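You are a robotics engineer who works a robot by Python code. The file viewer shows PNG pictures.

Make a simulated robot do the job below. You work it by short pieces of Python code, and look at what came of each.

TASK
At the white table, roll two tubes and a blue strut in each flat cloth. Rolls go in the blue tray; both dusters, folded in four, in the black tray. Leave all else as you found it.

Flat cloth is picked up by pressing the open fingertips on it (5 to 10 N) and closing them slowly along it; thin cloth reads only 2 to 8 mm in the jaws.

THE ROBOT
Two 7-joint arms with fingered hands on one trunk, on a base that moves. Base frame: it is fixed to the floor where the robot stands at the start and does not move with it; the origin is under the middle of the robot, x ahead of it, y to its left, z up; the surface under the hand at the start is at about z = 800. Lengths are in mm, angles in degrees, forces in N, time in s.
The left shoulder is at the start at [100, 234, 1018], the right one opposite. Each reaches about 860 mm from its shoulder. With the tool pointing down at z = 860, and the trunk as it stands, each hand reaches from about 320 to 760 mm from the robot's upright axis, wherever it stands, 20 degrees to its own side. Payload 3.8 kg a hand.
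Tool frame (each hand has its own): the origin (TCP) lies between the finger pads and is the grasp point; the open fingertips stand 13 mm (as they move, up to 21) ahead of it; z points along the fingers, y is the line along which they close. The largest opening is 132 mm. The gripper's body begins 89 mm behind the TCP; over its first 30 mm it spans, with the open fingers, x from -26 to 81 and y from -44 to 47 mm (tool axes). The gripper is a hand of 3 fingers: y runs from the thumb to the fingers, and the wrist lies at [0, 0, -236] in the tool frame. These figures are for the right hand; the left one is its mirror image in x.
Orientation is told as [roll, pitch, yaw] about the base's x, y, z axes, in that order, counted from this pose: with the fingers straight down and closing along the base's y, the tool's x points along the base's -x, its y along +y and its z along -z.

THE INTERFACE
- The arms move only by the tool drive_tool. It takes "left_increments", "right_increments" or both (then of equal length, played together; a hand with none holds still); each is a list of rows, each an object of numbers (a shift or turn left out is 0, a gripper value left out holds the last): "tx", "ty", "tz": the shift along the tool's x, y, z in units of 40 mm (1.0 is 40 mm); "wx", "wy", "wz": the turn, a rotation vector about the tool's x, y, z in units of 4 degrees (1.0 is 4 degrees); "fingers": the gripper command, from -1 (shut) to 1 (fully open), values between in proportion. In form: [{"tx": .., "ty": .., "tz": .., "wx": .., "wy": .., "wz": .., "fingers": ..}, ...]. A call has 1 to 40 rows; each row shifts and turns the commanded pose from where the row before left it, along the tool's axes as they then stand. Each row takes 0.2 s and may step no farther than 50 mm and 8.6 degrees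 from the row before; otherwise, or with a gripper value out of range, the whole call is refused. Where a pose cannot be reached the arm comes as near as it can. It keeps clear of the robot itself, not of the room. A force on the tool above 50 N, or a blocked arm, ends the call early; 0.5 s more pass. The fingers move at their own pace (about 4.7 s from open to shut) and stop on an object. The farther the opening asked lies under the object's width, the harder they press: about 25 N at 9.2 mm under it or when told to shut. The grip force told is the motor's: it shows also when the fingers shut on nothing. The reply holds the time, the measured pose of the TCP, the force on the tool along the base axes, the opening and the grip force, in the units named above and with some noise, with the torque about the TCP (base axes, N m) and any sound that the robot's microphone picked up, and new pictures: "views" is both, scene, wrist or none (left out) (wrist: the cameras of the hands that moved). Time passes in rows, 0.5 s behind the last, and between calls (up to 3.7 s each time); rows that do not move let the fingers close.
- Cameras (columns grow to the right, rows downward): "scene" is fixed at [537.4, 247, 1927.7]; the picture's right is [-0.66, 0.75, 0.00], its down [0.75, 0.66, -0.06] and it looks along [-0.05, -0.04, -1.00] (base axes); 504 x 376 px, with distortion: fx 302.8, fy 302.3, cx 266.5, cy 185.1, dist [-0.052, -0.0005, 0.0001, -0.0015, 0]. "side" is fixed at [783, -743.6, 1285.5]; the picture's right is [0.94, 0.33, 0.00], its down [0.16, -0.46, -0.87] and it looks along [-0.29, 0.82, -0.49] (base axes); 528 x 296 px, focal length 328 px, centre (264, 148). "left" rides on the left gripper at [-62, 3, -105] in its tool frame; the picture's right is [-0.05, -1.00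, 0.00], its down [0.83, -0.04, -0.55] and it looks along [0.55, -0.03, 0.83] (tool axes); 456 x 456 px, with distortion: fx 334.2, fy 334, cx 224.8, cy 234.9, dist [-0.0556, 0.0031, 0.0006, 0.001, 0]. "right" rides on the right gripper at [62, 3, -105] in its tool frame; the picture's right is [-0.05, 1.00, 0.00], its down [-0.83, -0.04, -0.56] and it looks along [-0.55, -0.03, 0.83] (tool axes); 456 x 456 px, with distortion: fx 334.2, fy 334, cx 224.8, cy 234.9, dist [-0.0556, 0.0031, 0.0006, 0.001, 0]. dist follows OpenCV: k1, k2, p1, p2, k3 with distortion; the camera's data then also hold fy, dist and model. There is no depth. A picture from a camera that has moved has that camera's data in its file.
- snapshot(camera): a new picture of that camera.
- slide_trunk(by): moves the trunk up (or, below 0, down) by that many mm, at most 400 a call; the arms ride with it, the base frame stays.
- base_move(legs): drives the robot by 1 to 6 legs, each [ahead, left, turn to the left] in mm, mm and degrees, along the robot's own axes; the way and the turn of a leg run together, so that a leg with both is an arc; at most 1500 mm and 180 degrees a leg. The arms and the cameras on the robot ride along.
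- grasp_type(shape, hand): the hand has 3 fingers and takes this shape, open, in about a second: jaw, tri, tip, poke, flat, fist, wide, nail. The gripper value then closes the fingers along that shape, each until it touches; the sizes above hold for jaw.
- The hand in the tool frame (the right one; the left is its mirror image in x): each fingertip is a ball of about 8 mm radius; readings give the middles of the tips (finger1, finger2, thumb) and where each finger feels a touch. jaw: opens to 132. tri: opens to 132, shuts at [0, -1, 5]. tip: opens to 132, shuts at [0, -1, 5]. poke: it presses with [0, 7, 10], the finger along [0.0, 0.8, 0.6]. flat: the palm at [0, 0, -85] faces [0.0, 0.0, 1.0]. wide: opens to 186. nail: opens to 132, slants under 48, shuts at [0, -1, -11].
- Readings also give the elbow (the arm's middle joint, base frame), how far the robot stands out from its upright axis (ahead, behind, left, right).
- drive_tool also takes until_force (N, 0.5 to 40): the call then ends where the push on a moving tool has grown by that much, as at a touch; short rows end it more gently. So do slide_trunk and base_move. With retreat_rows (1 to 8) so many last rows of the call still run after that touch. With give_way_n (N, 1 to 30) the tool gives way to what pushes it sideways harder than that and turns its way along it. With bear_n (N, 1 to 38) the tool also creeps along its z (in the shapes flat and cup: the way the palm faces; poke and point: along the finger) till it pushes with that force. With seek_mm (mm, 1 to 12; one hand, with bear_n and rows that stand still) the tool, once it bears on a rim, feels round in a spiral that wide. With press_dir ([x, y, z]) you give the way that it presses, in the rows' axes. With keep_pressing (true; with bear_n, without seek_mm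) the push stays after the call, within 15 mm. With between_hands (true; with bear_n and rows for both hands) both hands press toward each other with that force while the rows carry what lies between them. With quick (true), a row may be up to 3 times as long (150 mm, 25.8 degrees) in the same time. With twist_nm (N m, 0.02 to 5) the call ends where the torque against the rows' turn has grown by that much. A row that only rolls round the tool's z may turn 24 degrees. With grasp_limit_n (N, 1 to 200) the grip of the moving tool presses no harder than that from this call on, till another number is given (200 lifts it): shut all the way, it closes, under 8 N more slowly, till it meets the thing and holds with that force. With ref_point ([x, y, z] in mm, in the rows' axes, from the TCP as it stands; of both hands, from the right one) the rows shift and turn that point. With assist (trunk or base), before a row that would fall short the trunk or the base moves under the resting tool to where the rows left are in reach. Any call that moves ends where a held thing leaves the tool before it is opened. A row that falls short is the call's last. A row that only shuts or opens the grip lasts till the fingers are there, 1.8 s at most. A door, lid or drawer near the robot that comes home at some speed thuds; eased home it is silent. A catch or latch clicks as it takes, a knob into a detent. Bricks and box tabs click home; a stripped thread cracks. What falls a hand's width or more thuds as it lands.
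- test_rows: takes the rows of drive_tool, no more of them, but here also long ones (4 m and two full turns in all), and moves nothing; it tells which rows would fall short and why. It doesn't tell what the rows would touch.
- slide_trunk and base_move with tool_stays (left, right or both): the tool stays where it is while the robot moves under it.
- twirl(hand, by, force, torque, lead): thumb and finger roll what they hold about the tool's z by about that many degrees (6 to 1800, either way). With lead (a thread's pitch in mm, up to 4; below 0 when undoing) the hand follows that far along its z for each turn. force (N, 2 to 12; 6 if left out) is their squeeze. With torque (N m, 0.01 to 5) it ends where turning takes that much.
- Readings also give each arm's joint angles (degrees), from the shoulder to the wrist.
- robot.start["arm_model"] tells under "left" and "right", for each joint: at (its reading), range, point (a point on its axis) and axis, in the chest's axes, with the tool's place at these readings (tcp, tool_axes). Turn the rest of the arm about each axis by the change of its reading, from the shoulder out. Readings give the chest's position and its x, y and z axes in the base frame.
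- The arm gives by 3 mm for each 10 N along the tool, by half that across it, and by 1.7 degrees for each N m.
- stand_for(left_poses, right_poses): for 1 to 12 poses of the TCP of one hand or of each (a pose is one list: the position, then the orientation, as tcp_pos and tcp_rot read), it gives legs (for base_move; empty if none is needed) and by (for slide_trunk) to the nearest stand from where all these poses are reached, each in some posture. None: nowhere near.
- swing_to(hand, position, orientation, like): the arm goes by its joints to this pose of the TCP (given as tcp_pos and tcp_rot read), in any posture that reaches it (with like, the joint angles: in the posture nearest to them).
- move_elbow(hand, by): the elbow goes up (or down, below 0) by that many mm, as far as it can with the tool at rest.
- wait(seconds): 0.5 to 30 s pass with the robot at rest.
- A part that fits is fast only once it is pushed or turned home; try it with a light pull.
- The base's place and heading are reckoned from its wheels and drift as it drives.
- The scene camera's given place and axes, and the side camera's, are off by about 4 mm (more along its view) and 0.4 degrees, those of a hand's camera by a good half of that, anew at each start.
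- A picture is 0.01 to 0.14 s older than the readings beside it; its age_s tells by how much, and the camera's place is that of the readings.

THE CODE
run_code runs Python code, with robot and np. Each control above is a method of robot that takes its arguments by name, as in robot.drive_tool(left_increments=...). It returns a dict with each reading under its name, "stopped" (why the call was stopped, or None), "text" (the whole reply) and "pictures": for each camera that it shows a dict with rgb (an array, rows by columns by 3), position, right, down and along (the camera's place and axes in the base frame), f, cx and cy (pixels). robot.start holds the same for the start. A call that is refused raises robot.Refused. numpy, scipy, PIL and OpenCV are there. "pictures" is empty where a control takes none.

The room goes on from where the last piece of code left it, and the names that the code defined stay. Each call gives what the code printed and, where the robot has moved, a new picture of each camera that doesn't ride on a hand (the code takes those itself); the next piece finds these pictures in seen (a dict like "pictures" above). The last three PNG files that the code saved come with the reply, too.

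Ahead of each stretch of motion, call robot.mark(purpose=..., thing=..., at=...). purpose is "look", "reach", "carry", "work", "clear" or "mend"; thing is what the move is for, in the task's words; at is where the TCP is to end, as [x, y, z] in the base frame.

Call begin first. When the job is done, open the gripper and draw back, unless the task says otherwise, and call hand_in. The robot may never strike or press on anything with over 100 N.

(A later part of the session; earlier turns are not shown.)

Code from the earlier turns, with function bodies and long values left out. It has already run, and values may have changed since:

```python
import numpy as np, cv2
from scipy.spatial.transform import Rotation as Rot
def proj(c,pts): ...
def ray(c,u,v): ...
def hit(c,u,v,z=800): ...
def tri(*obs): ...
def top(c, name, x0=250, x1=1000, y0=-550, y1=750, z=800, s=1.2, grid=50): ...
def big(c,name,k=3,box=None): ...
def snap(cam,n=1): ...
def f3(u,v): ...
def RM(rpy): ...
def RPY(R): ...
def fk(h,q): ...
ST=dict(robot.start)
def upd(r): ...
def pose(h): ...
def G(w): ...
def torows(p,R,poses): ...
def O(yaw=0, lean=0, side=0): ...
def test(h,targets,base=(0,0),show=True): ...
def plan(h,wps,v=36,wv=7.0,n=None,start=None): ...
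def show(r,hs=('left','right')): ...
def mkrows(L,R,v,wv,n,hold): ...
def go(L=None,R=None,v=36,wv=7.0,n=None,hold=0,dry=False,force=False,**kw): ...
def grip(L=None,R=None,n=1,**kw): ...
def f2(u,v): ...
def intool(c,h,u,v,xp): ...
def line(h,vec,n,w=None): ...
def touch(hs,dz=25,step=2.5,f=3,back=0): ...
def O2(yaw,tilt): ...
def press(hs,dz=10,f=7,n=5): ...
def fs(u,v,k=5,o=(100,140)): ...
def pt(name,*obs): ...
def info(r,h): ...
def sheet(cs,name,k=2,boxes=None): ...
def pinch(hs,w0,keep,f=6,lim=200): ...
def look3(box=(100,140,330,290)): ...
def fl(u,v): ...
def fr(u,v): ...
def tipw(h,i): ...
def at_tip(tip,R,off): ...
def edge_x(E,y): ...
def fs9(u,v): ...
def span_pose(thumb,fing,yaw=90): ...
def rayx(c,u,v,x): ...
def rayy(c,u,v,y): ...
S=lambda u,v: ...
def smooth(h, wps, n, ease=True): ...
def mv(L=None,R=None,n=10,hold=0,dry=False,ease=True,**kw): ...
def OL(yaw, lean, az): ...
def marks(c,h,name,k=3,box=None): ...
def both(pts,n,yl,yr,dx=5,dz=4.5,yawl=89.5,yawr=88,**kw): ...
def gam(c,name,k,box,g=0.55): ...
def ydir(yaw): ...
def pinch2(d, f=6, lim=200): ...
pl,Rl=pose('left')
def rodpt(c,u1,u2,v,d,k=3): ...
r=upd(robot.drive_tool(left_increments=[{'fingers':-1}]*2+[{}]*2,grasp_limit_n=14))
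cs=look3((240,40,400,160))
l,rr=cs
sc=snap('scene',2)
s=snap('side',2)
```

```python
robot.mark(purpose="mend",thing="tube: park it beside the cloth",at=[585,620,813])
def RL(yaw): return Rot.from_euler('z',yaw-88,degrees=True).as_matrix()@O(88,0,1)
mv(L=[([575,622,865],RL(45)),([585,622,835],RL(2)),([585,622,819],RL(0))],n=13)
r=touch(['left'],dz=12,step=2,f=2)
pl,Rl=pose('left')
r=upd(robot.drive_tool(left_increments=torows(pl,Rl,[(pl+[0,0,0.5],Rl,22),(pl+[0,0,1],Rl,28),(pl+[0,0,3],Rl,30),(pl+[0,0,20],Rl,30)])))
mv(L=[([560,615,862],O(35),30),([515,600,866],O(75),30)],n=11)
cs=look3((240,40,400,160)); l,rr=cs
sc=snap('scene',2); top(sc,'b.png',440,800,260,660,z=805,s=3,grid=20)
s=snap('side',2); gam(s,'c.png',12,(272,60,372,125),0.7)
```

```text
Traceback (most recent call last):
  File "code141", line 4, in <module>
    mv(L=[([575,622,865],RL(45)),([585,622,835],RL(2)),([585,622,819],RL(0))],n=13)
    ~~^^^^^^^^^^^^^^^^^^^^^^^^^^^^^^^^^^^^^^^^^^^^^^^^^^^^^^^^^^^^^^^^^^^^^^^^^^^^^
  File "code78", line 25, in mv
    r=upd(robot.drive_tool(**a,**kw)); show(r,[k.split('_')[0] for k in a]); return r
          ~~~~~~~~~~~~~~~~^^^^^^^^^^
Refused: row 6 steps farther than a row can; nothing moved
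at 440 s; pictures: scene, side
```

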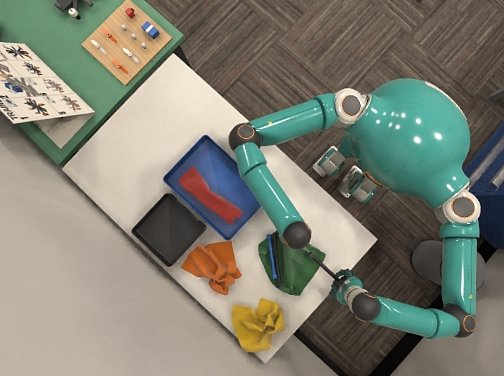

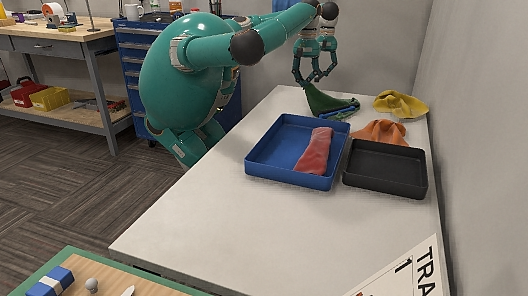

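```python
def mv(L=None,R=None,n=10,hold=0,dry=False,ease=True,**kw):
    while True:
        a={h+'_increments':smooth(h,w,n,ease)+[{}]*hold for h,w in(('left',L),('right',R)) if w}
        mx=[(round(float(max(np.linalg.norm([r.get(k,0) for k in('tx','ty','tz')])*40 for r in rr_)),1),round(float(max(np.linalg.norm([r.get(k,0) for k in('wx','wy','wz')])*4 for r in rr_)),1)) for rr_ in a.values()]
        if all(m[0]<49 and m[1]<8.4 for m in mx): break
        n+=1
    t=robot.test_rows(**a)['text']
    if dry: print(n,mx,t if 'short' in t else t.split('\n')[0]); return
    if 'fall short' in t: print('NOT MOVED',t); raise RuntimeError('short')
    r=upd(robot.drive_tool(**a,**kw)); show(r,[k.split('_')[0] for k in a]); return r
mv(L=[([575,622,865],RL(45)),([585,622,835],RL(2)),([585,622,819],RL(0))],n=13)
r=touch(['left'],dz=12,step=2,f=2)
pl,Rl=pose('left')
r=upd(robot.drive_tool(left_increments=torows(pl,Rl,[(pl+[0,0,0.5],Rl,22),(pl+[0,0,1],Rl,28),(pl+[0,0,3],Rl,30),(pl+[0,0,20],Rl,30)])))
mv(L=[([560,615,862],O(35),30),([515,600,866],O(75),30)],n=11)
cs=look3((240,40,400,160)); l,rr=cs
sc=snap('scene',2); top(sc,'b.png',440,800,260,660,z=805,s=3,grid=20)
s=snap('side',2); gam(s,'c.png',12,(272,60,372,125),0.7)
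```

```text
left p [585.2, 621.8, 819.0] rot [0.1, -1.2, -0.4] F [-0.3, 0.1, 0.0] w 6.5 gf 14.4 q [112, 63, -67, 102, -88, 94, -26]
  > left joints allow a turn about the tool's z of: [140.0, -190.0]
STOPPED stopped in row 5 (left hand): the force on the tool changed by as much as was asked; the commanded pose now lies on the row's line, as far along as the tool got
left p [585.4, 622.2, 813.2] rot [0.1, -1.2, -0.3] F [0.1, 0.2, 0.7] w 6.5 gf 13.9 q [111, 63, -67, 102, -88, 93, -26]
  > left joints allow a turn about the tool's z of: [140.0, -190.0]
  > stopped in row 5 (left hand): the force on the tool changed by as much as was asked; the commanded pose now lies on the row's line, as far along as the tool got
left p [514.6, 599.9, 866.1] rot [0.1, 0.1, 75.0] F [-0.3, 0.1, 0.0] w 27.9 gf 0.1 q [118, 66, -66, 115, -79, 96, 62]
  > left joints allow a turn about the tool's z of: [230.0, -110.0]
at 450 s; pictures: scene, side, a.png, b.png, c.png
```

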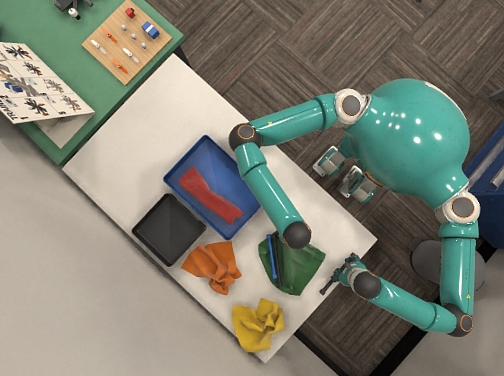

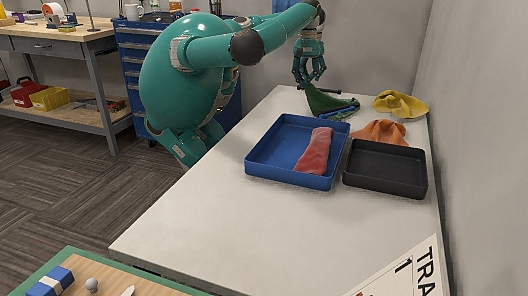

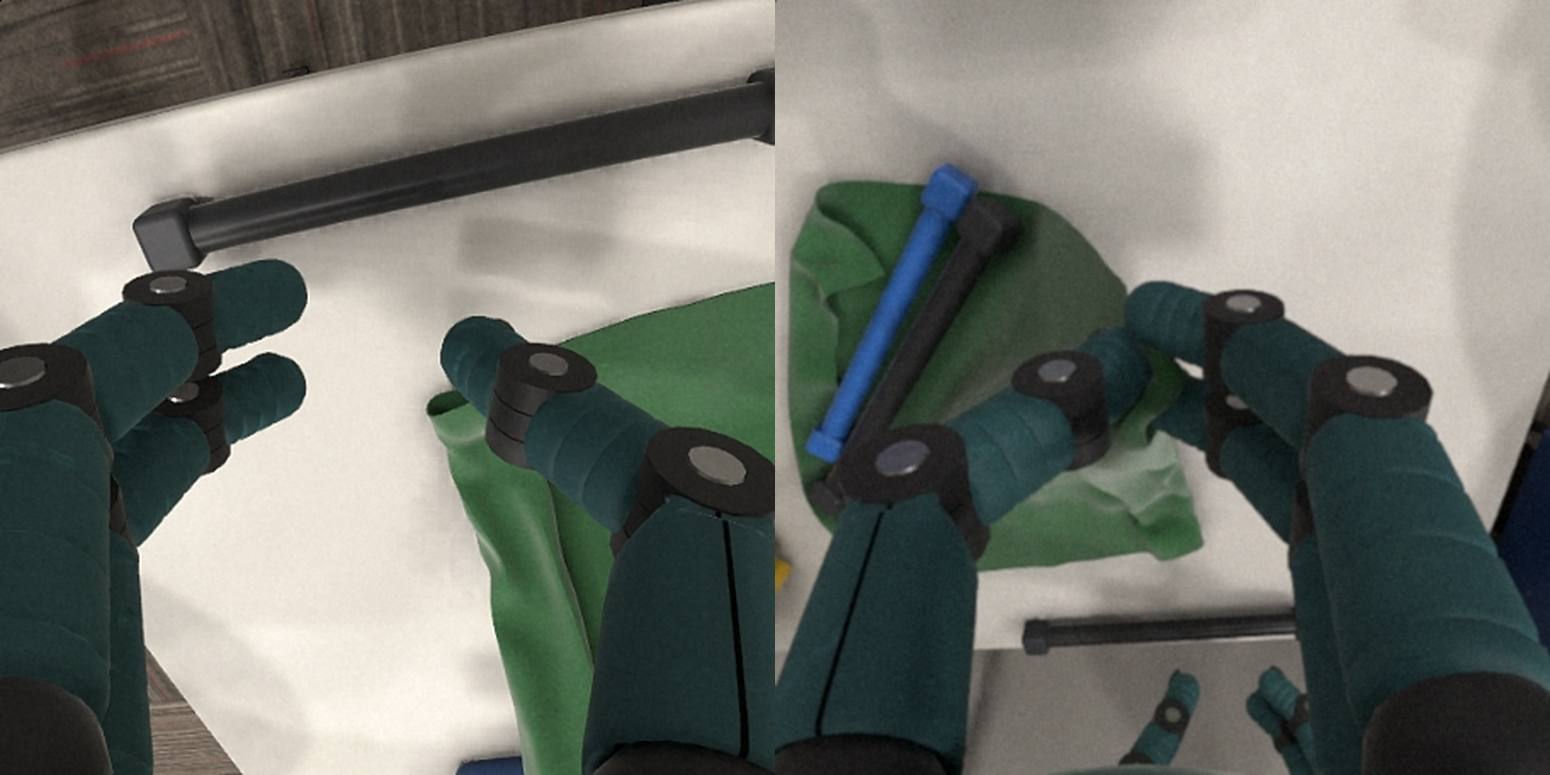

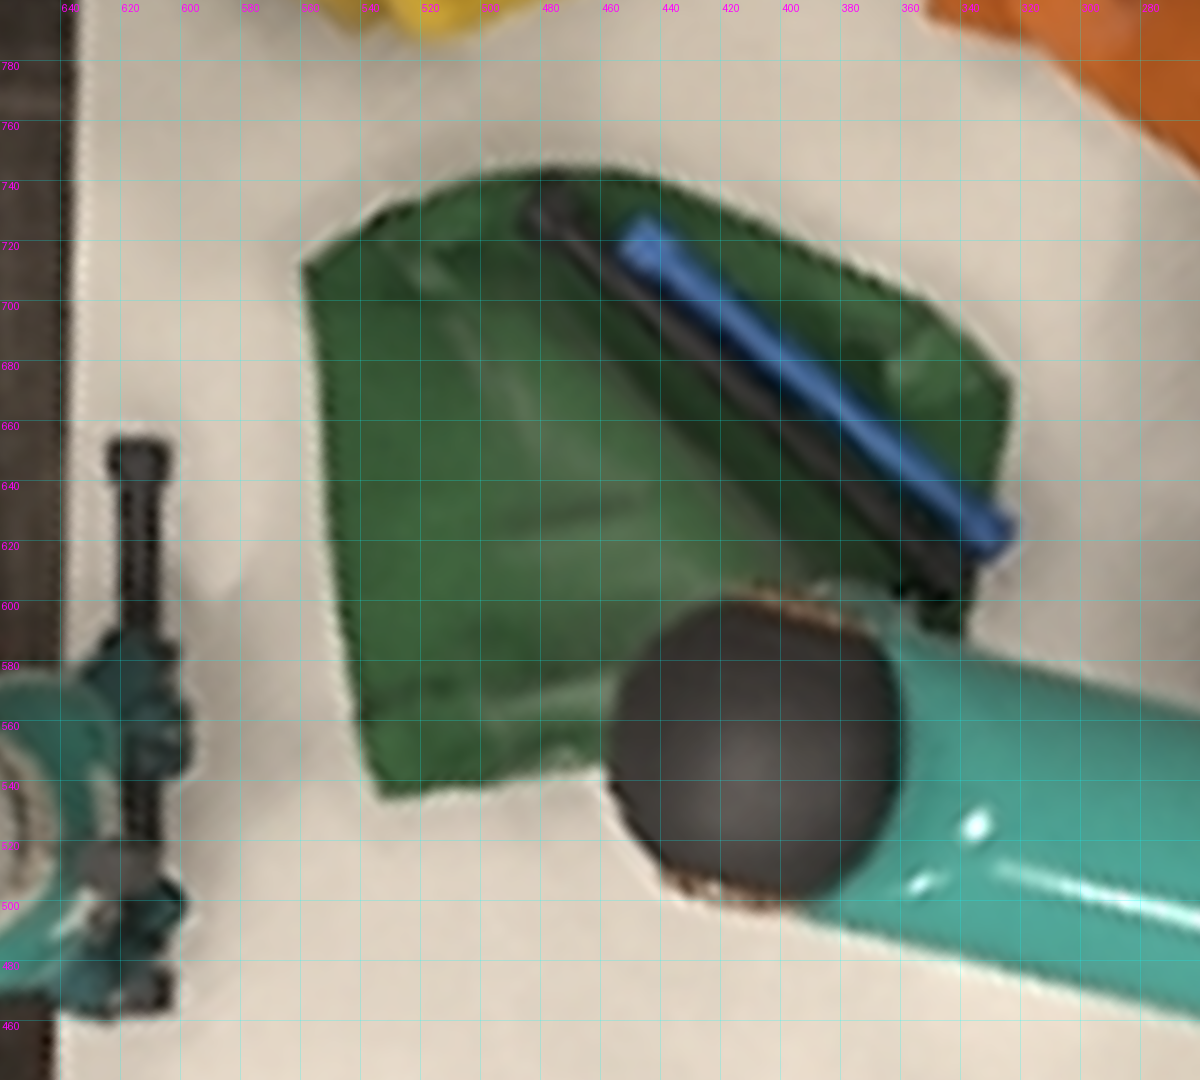

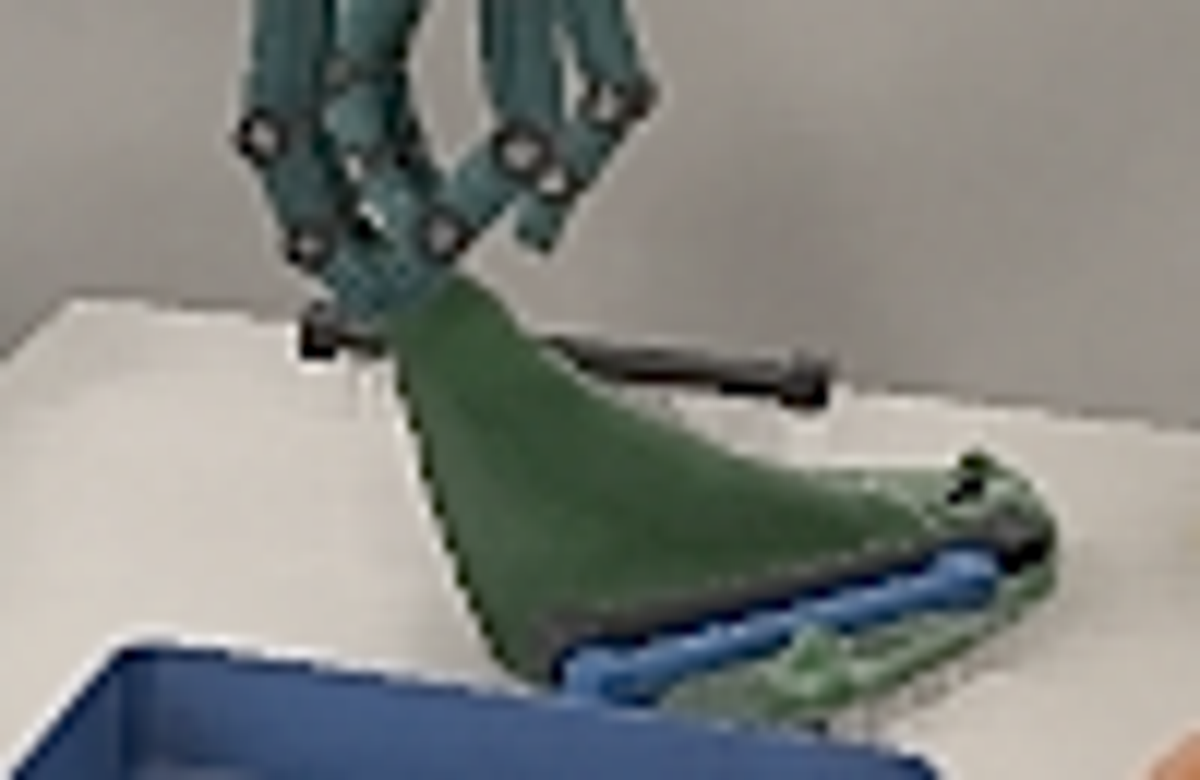

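```python
robot.mark(purpose="mend",thing="tube and strut: take them off the cloth",at=[652,415,813])
mv(L=[([590,520,890],O(62),46),([652,420,856],O(49),46)],R=[([500,355,895],O(89)),([472,350,845],O(89))],n=11)
cs=look3((240,40,400,160)); l,rr=cs
top(l,'b.png',570,750,320,520,z=808,s=5,grid=10)
s=snap('side',2); gam(s,'c.png',12,(272,60,372,125),0.7)
```

```text
left p [652.8, 420.1, 855.5] rot [0.4, -0.1, 49.0] F [-0.1, -0.1, 0.3] w 43.9 gf 0.0 q [127, 24, -72, 55, -88, 97, 17]
right p [471.9, 350.1, 845.2] rot [0.2, 0.1, 89.1] F [0.0, -0.5, -0.4] w 0.0 gf 24.6 q [116, 66, -66, 124, 101, -94, -93]
  > left joints allow a turn about the tool's z of: [190.0, -150.0]
  > right joints allow a turn about the tool's z of: [270.0, -80.0]
at 453 s; pictures: scene, side, a.png, b.png, c.png
```

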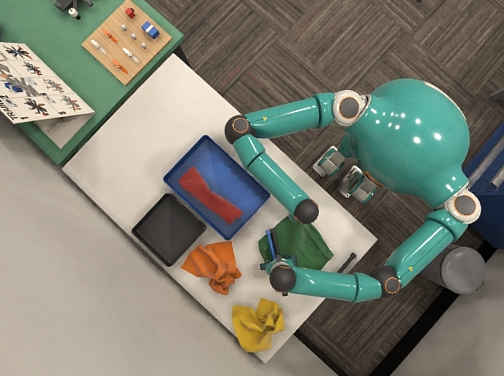

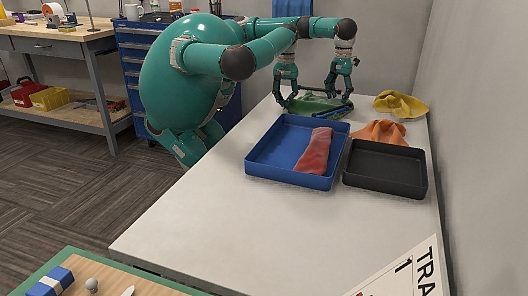

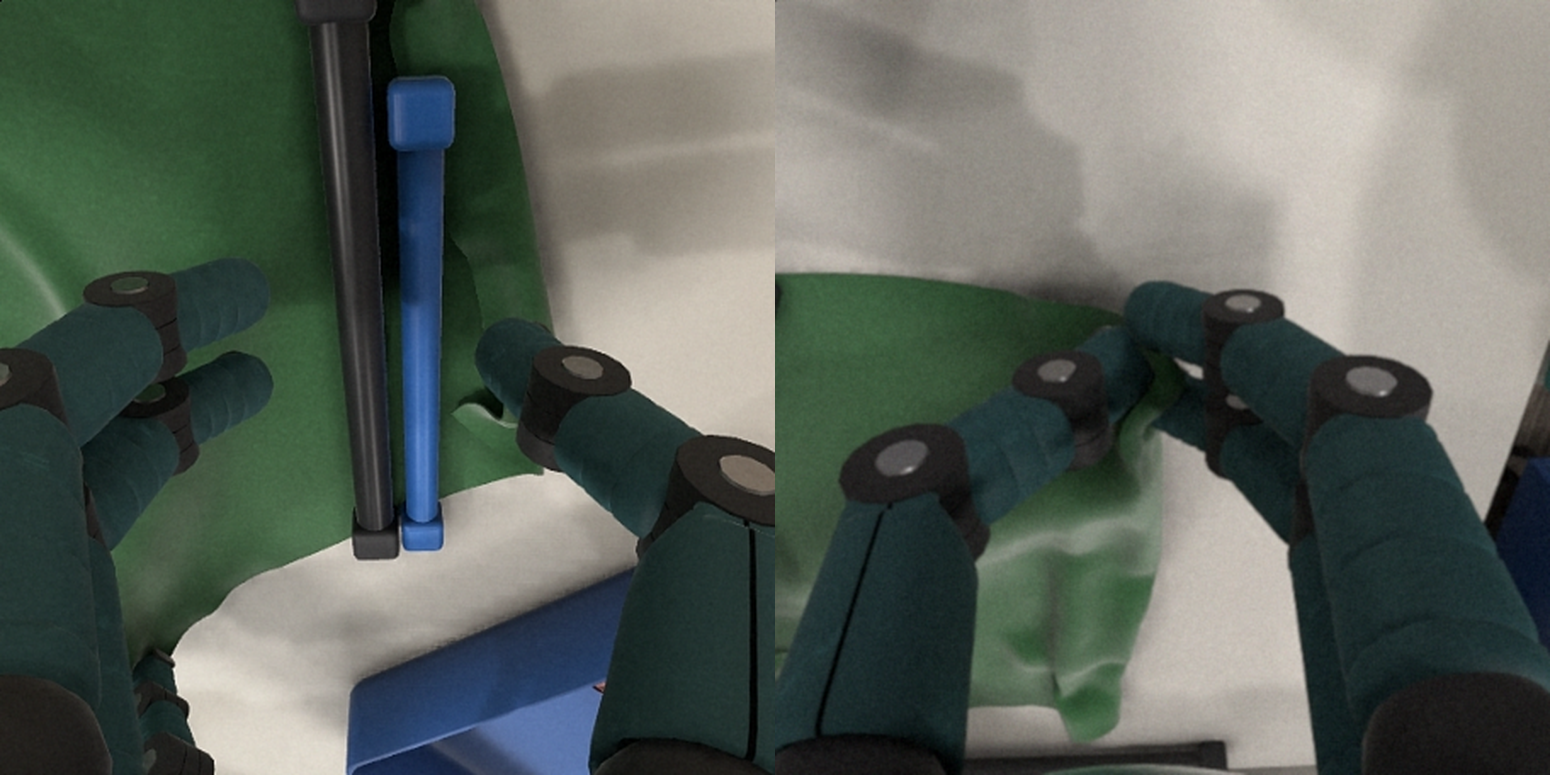

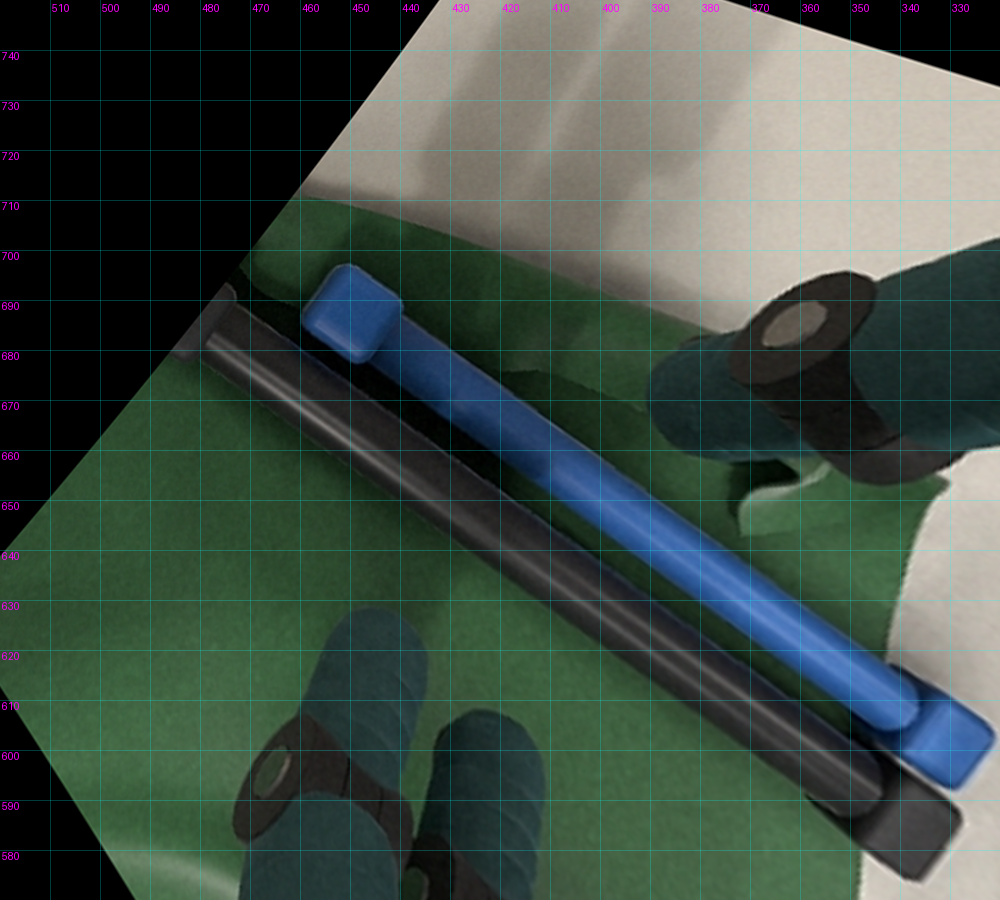

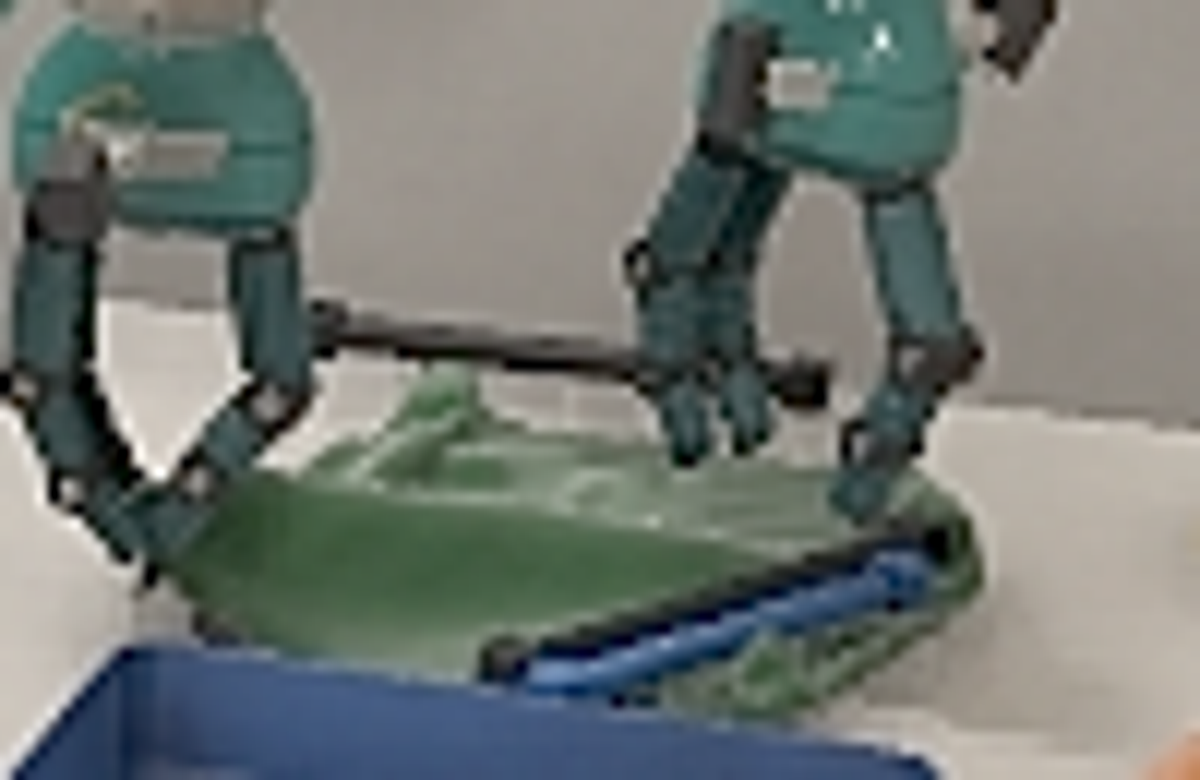

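```python
import inspect
cs=look3((0,0,528,296))
print(pose('left'),pose('right'))
```

```text
(array([652.8, 420.1, 855.5]), array([[-0.65605803, -0.75469918, -0.00412381],
       [-0.75470843,  0.65603385,  0.0058973 ],
       [-0.00174533,  0.00698125, -0.99997411]])) (array([471.9, 350.1, 845.2]), array([[-0.01570729, -0.99987045, -0.00351764],
       [-0.99987511,  0.01571331, -0.00169027],
       [ 0.00174533,  0.00349065, -0.99999238]]))
at 453 s; pictures: a.png
```

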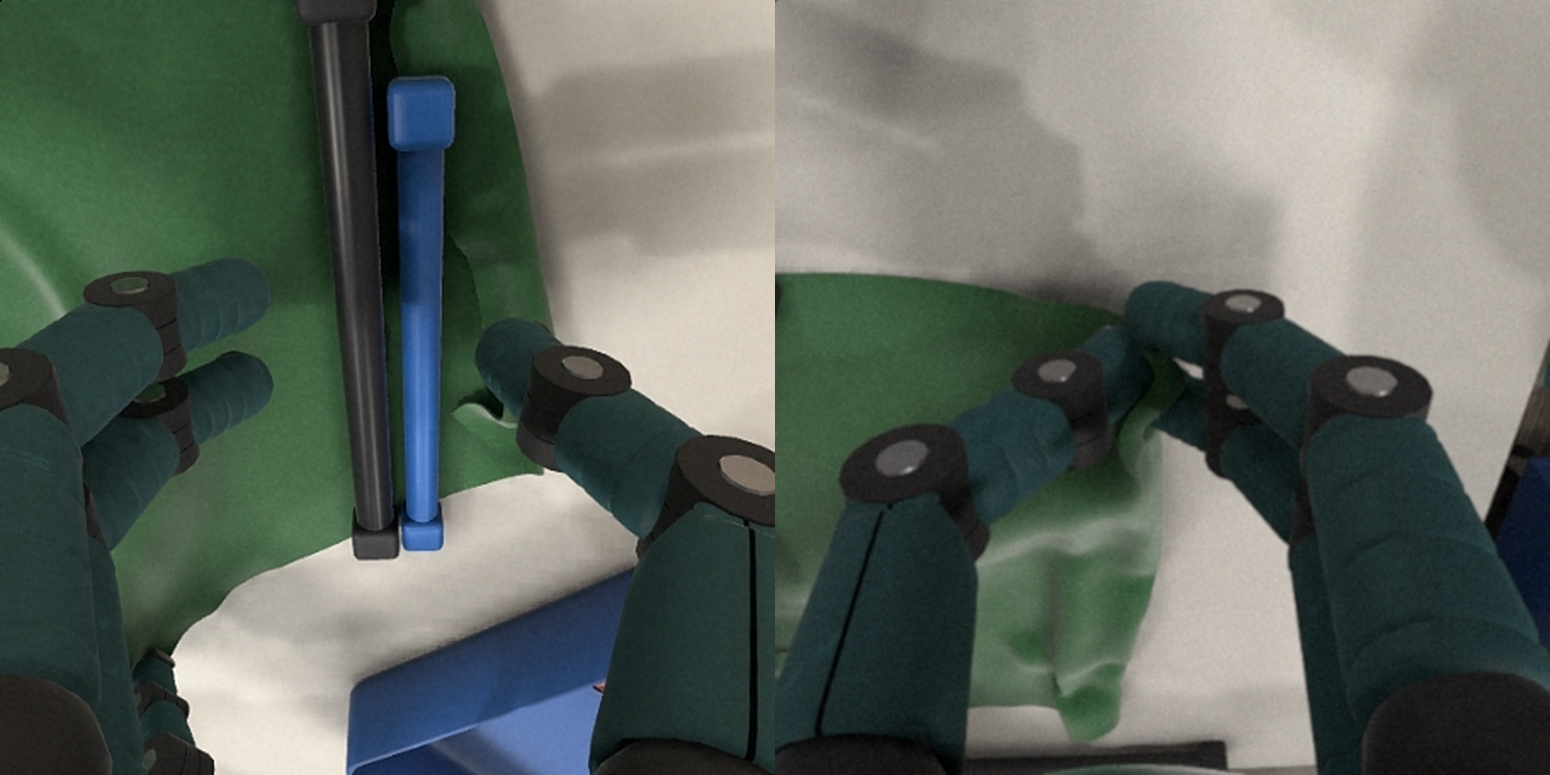

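```python
c=snap('scene',2); top(c,'b.png',300,1000,-150,700,800,1.5)
big(snap('side',2),'c.png',3,(0,0,528,296))
```

```text
at 453 s; pictures: b.png, c.png
```

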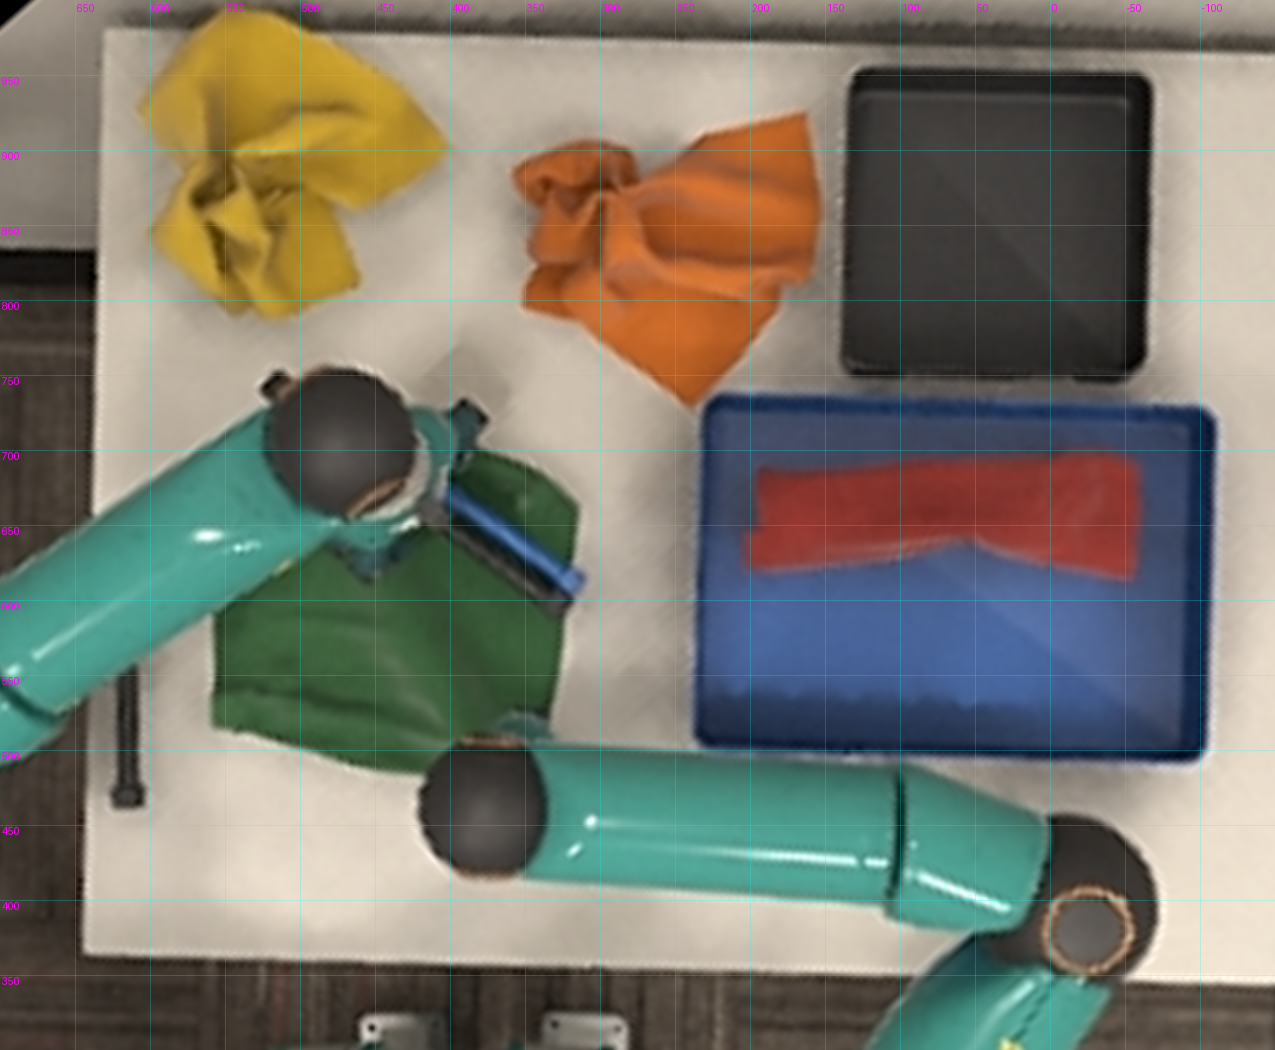

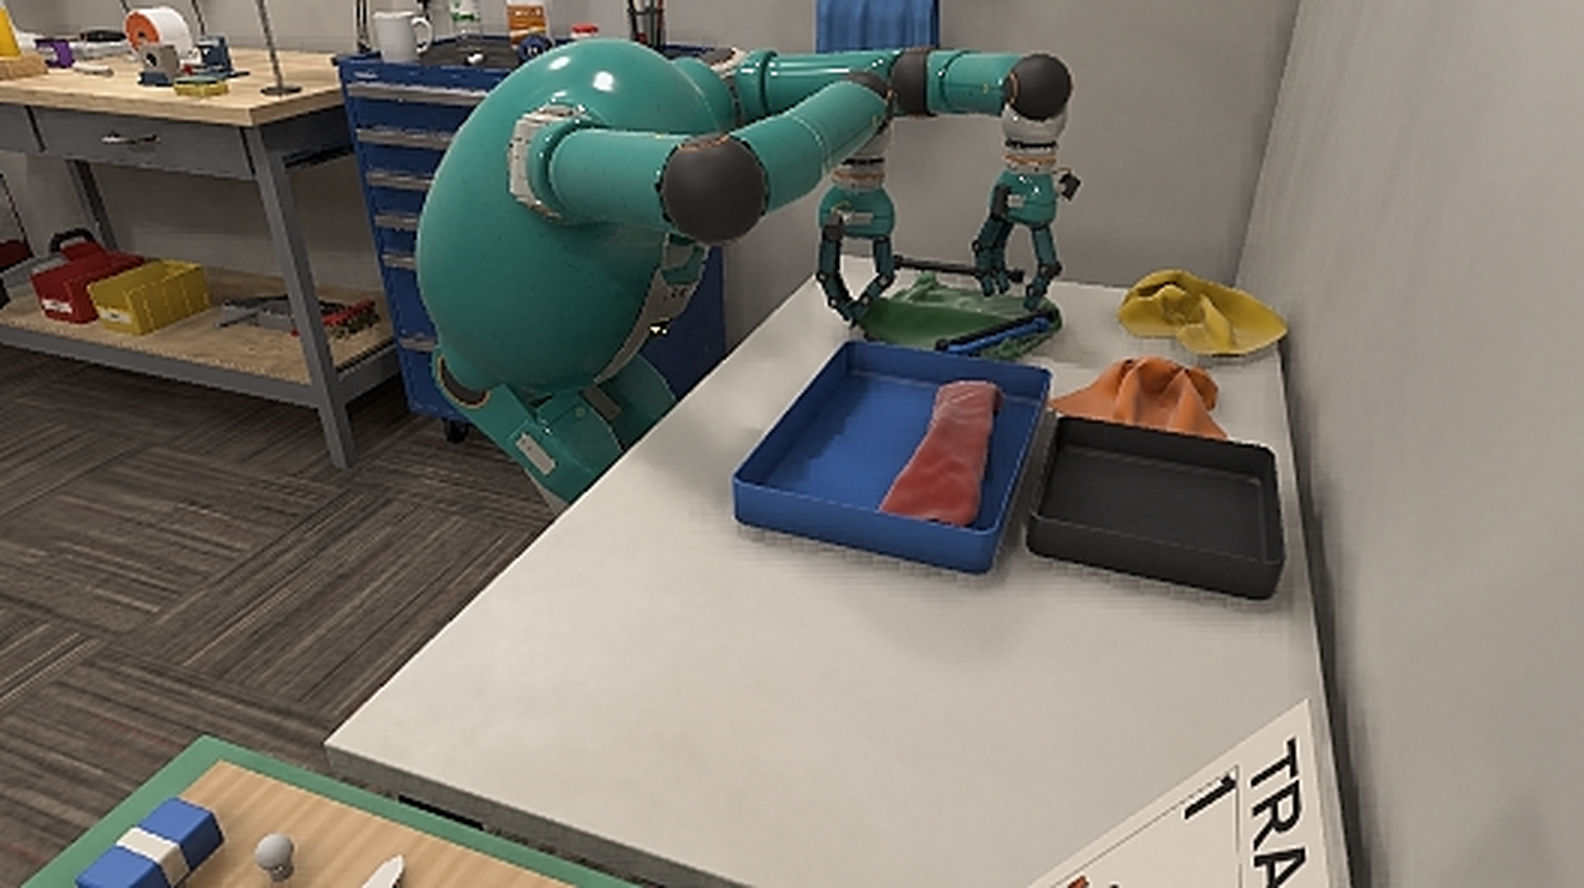

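```python
robot.mark(purpose="mend",thing="tube and blue strut on the green cloth",at=[645,407,813])
Rq=O(54.5)
mv(L=[((646,408,832),Rq,41),((645,407,815),Rq,41)],n=5)
r=press(['left'],dz=2,f=2.5,n=3)
cs=look3((230,70,400,140))
```

```text
left p [644.7, 406.9, 814.3] rot [-0.1, -0.1, 54.5] F [-0.1, -0.1, 0.7] w 40.7 gf 0.0 q [124, 23, -73, 58, -90, 93, 26]
  > left joints allow a turn about the tool's z of: [190.0, -140.0]
left p [644.6, 407.1, 811.2] rot [-0.1, -0.1, 54.5] F [0.1, -0.2, 2.5] w 40.7 gf 0.0 q [124, 23, -73, 58, -90, 93, 26]
  > left joints allow a turn about the tool's z of: [190.0, -140.0]
None
at 456 s; pictures: scene, side, a.png, c.png
```

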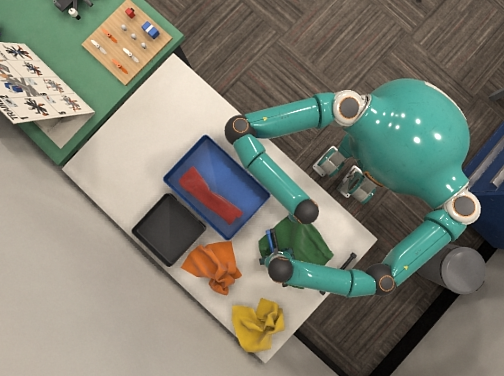

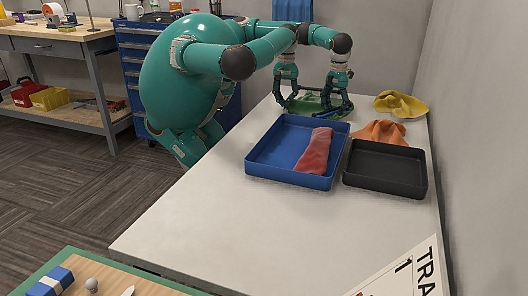

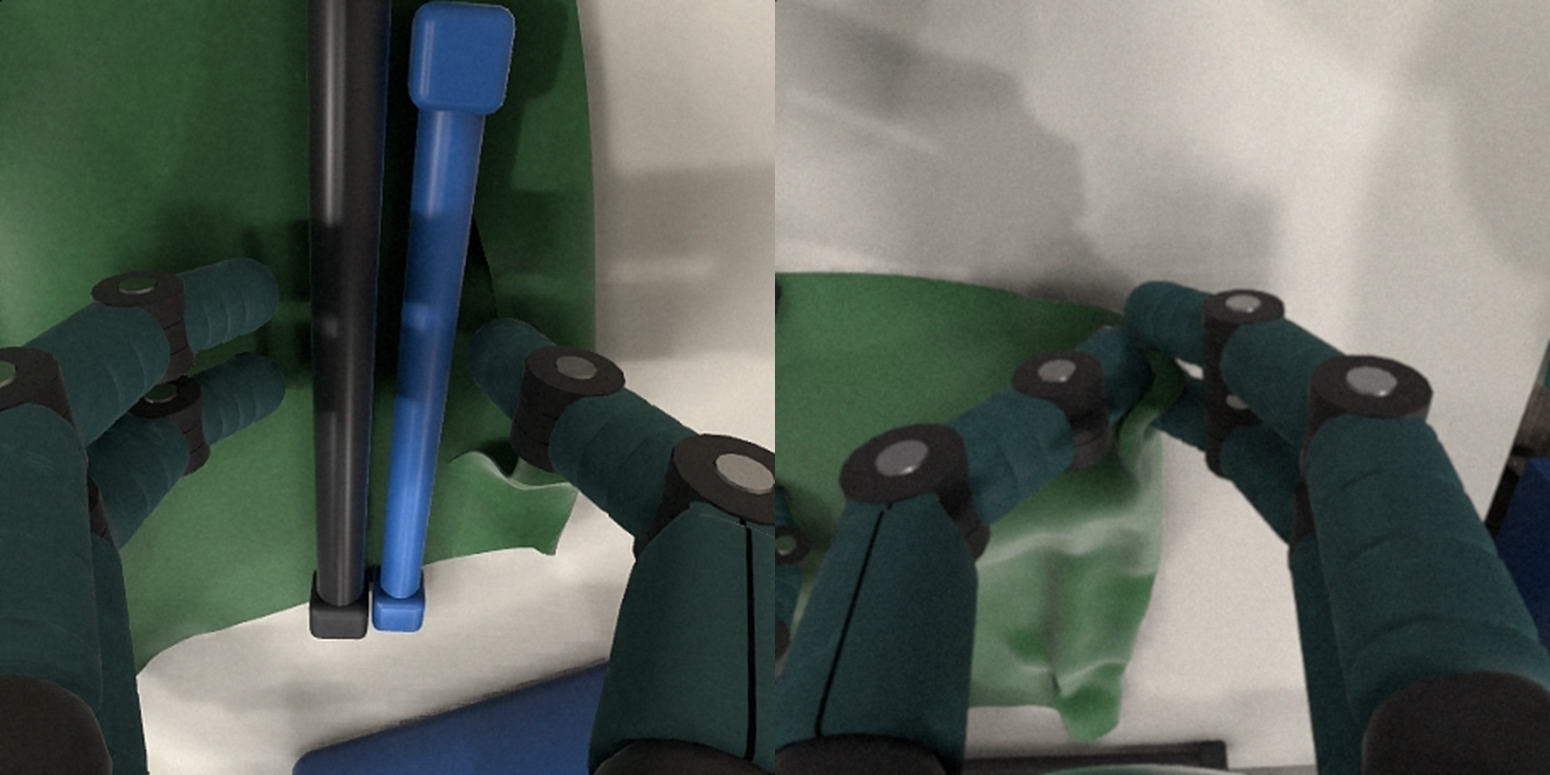

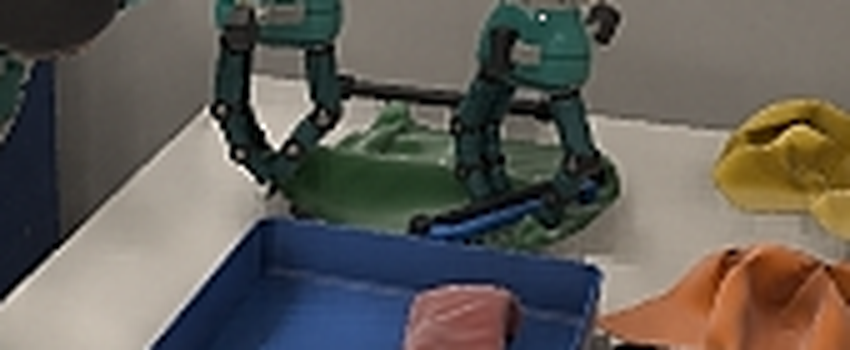

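```python
rows=line('left',[0,0,0.7],1)
rows[0]['fingers']=-1
r=upd(robot.drive_tool(left_increments=rows+[{'fingers':-1}]*4,grasp_limit_n=7)); show(r,['left']); info(r,'left')
cs=look3((230,70,400,140))
```

```text
left p [644.6, 407.0, 811.5] rot [-0.2, -0.1, 54.5] F [0.0, -0.4, 1.1] w 23.3 gf 6.8 q [124, 23, -73, 58, -90, 93, 26]
  > left joints allow a turn about the tool's z of: [190.0, -140.0]
   tips [[-12.3, 19.7, 5.2], [12.3, 20.6, 5.3], [-0.2, -21.7, 4.2]] touch [[-12.3, 13.5, 5.9], [10.8, 12.1, 6.6], [-0.6, -15.3, 5.0]] t 457.5
at 458 s; pictures: scene, side, a.png, c.png
```

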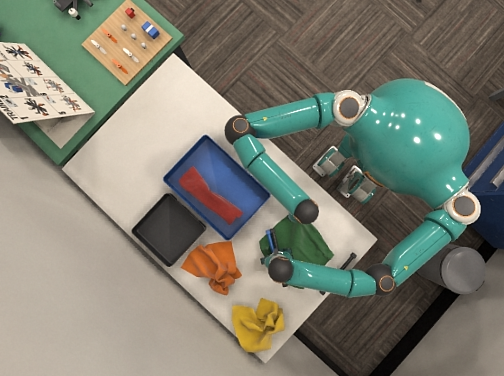

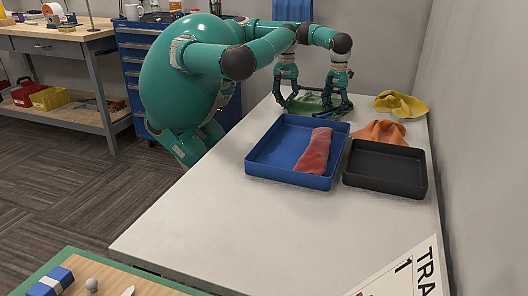

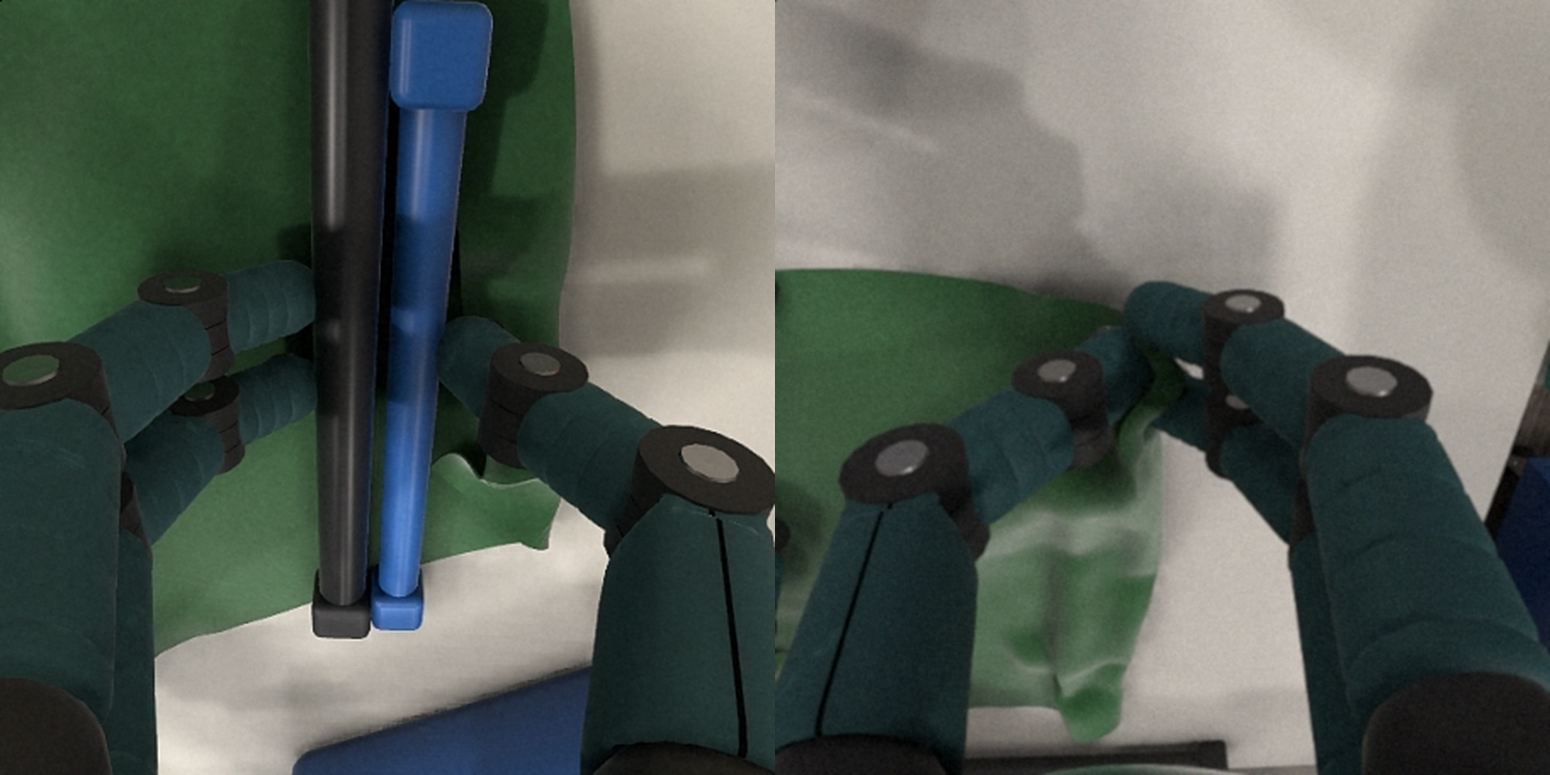

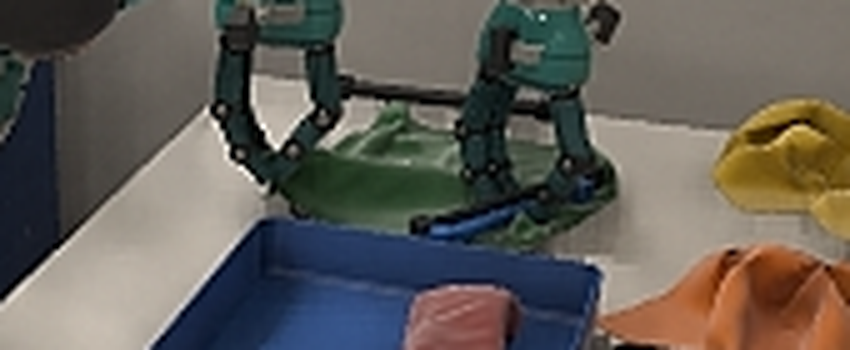

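```python
mv(L=[((647,407,826),O(54.5)),((655,408,843),O(58))],n=5)
info(ST,'left')
cs=look3((230,70,400,140))
```

```text
STOPPED stopped in row 3 (left hand): the held thing left the tool; the commanded pose is now the measured one
left p [647.3, 407.4, 825.0] rot [-0.1, -0.1, 55.0] F [-0.1, -0.4, -0.8] w 23.1 gf 7.3 q [125, 23, -73, 56, -89, 94, 25]
  > left joints allow a turn about the tool's z of: [190.0, -140.0]
  > stopped in row 3 (left hand): the held thing left the tool; the commanded pose is now the measured one
   tips [[-12.3, 19.7, 5.2], [12.0, 19.9, 6.2], [-0.2, -21.7, 4.2]] touch [[-11.5, 13.9, 5.2], [11.3, 13.2, 6.4], [-0.5, -15.2, 5.5]] t 458.3
at 460 s; pictures: scene, side, a.png, c.png
```

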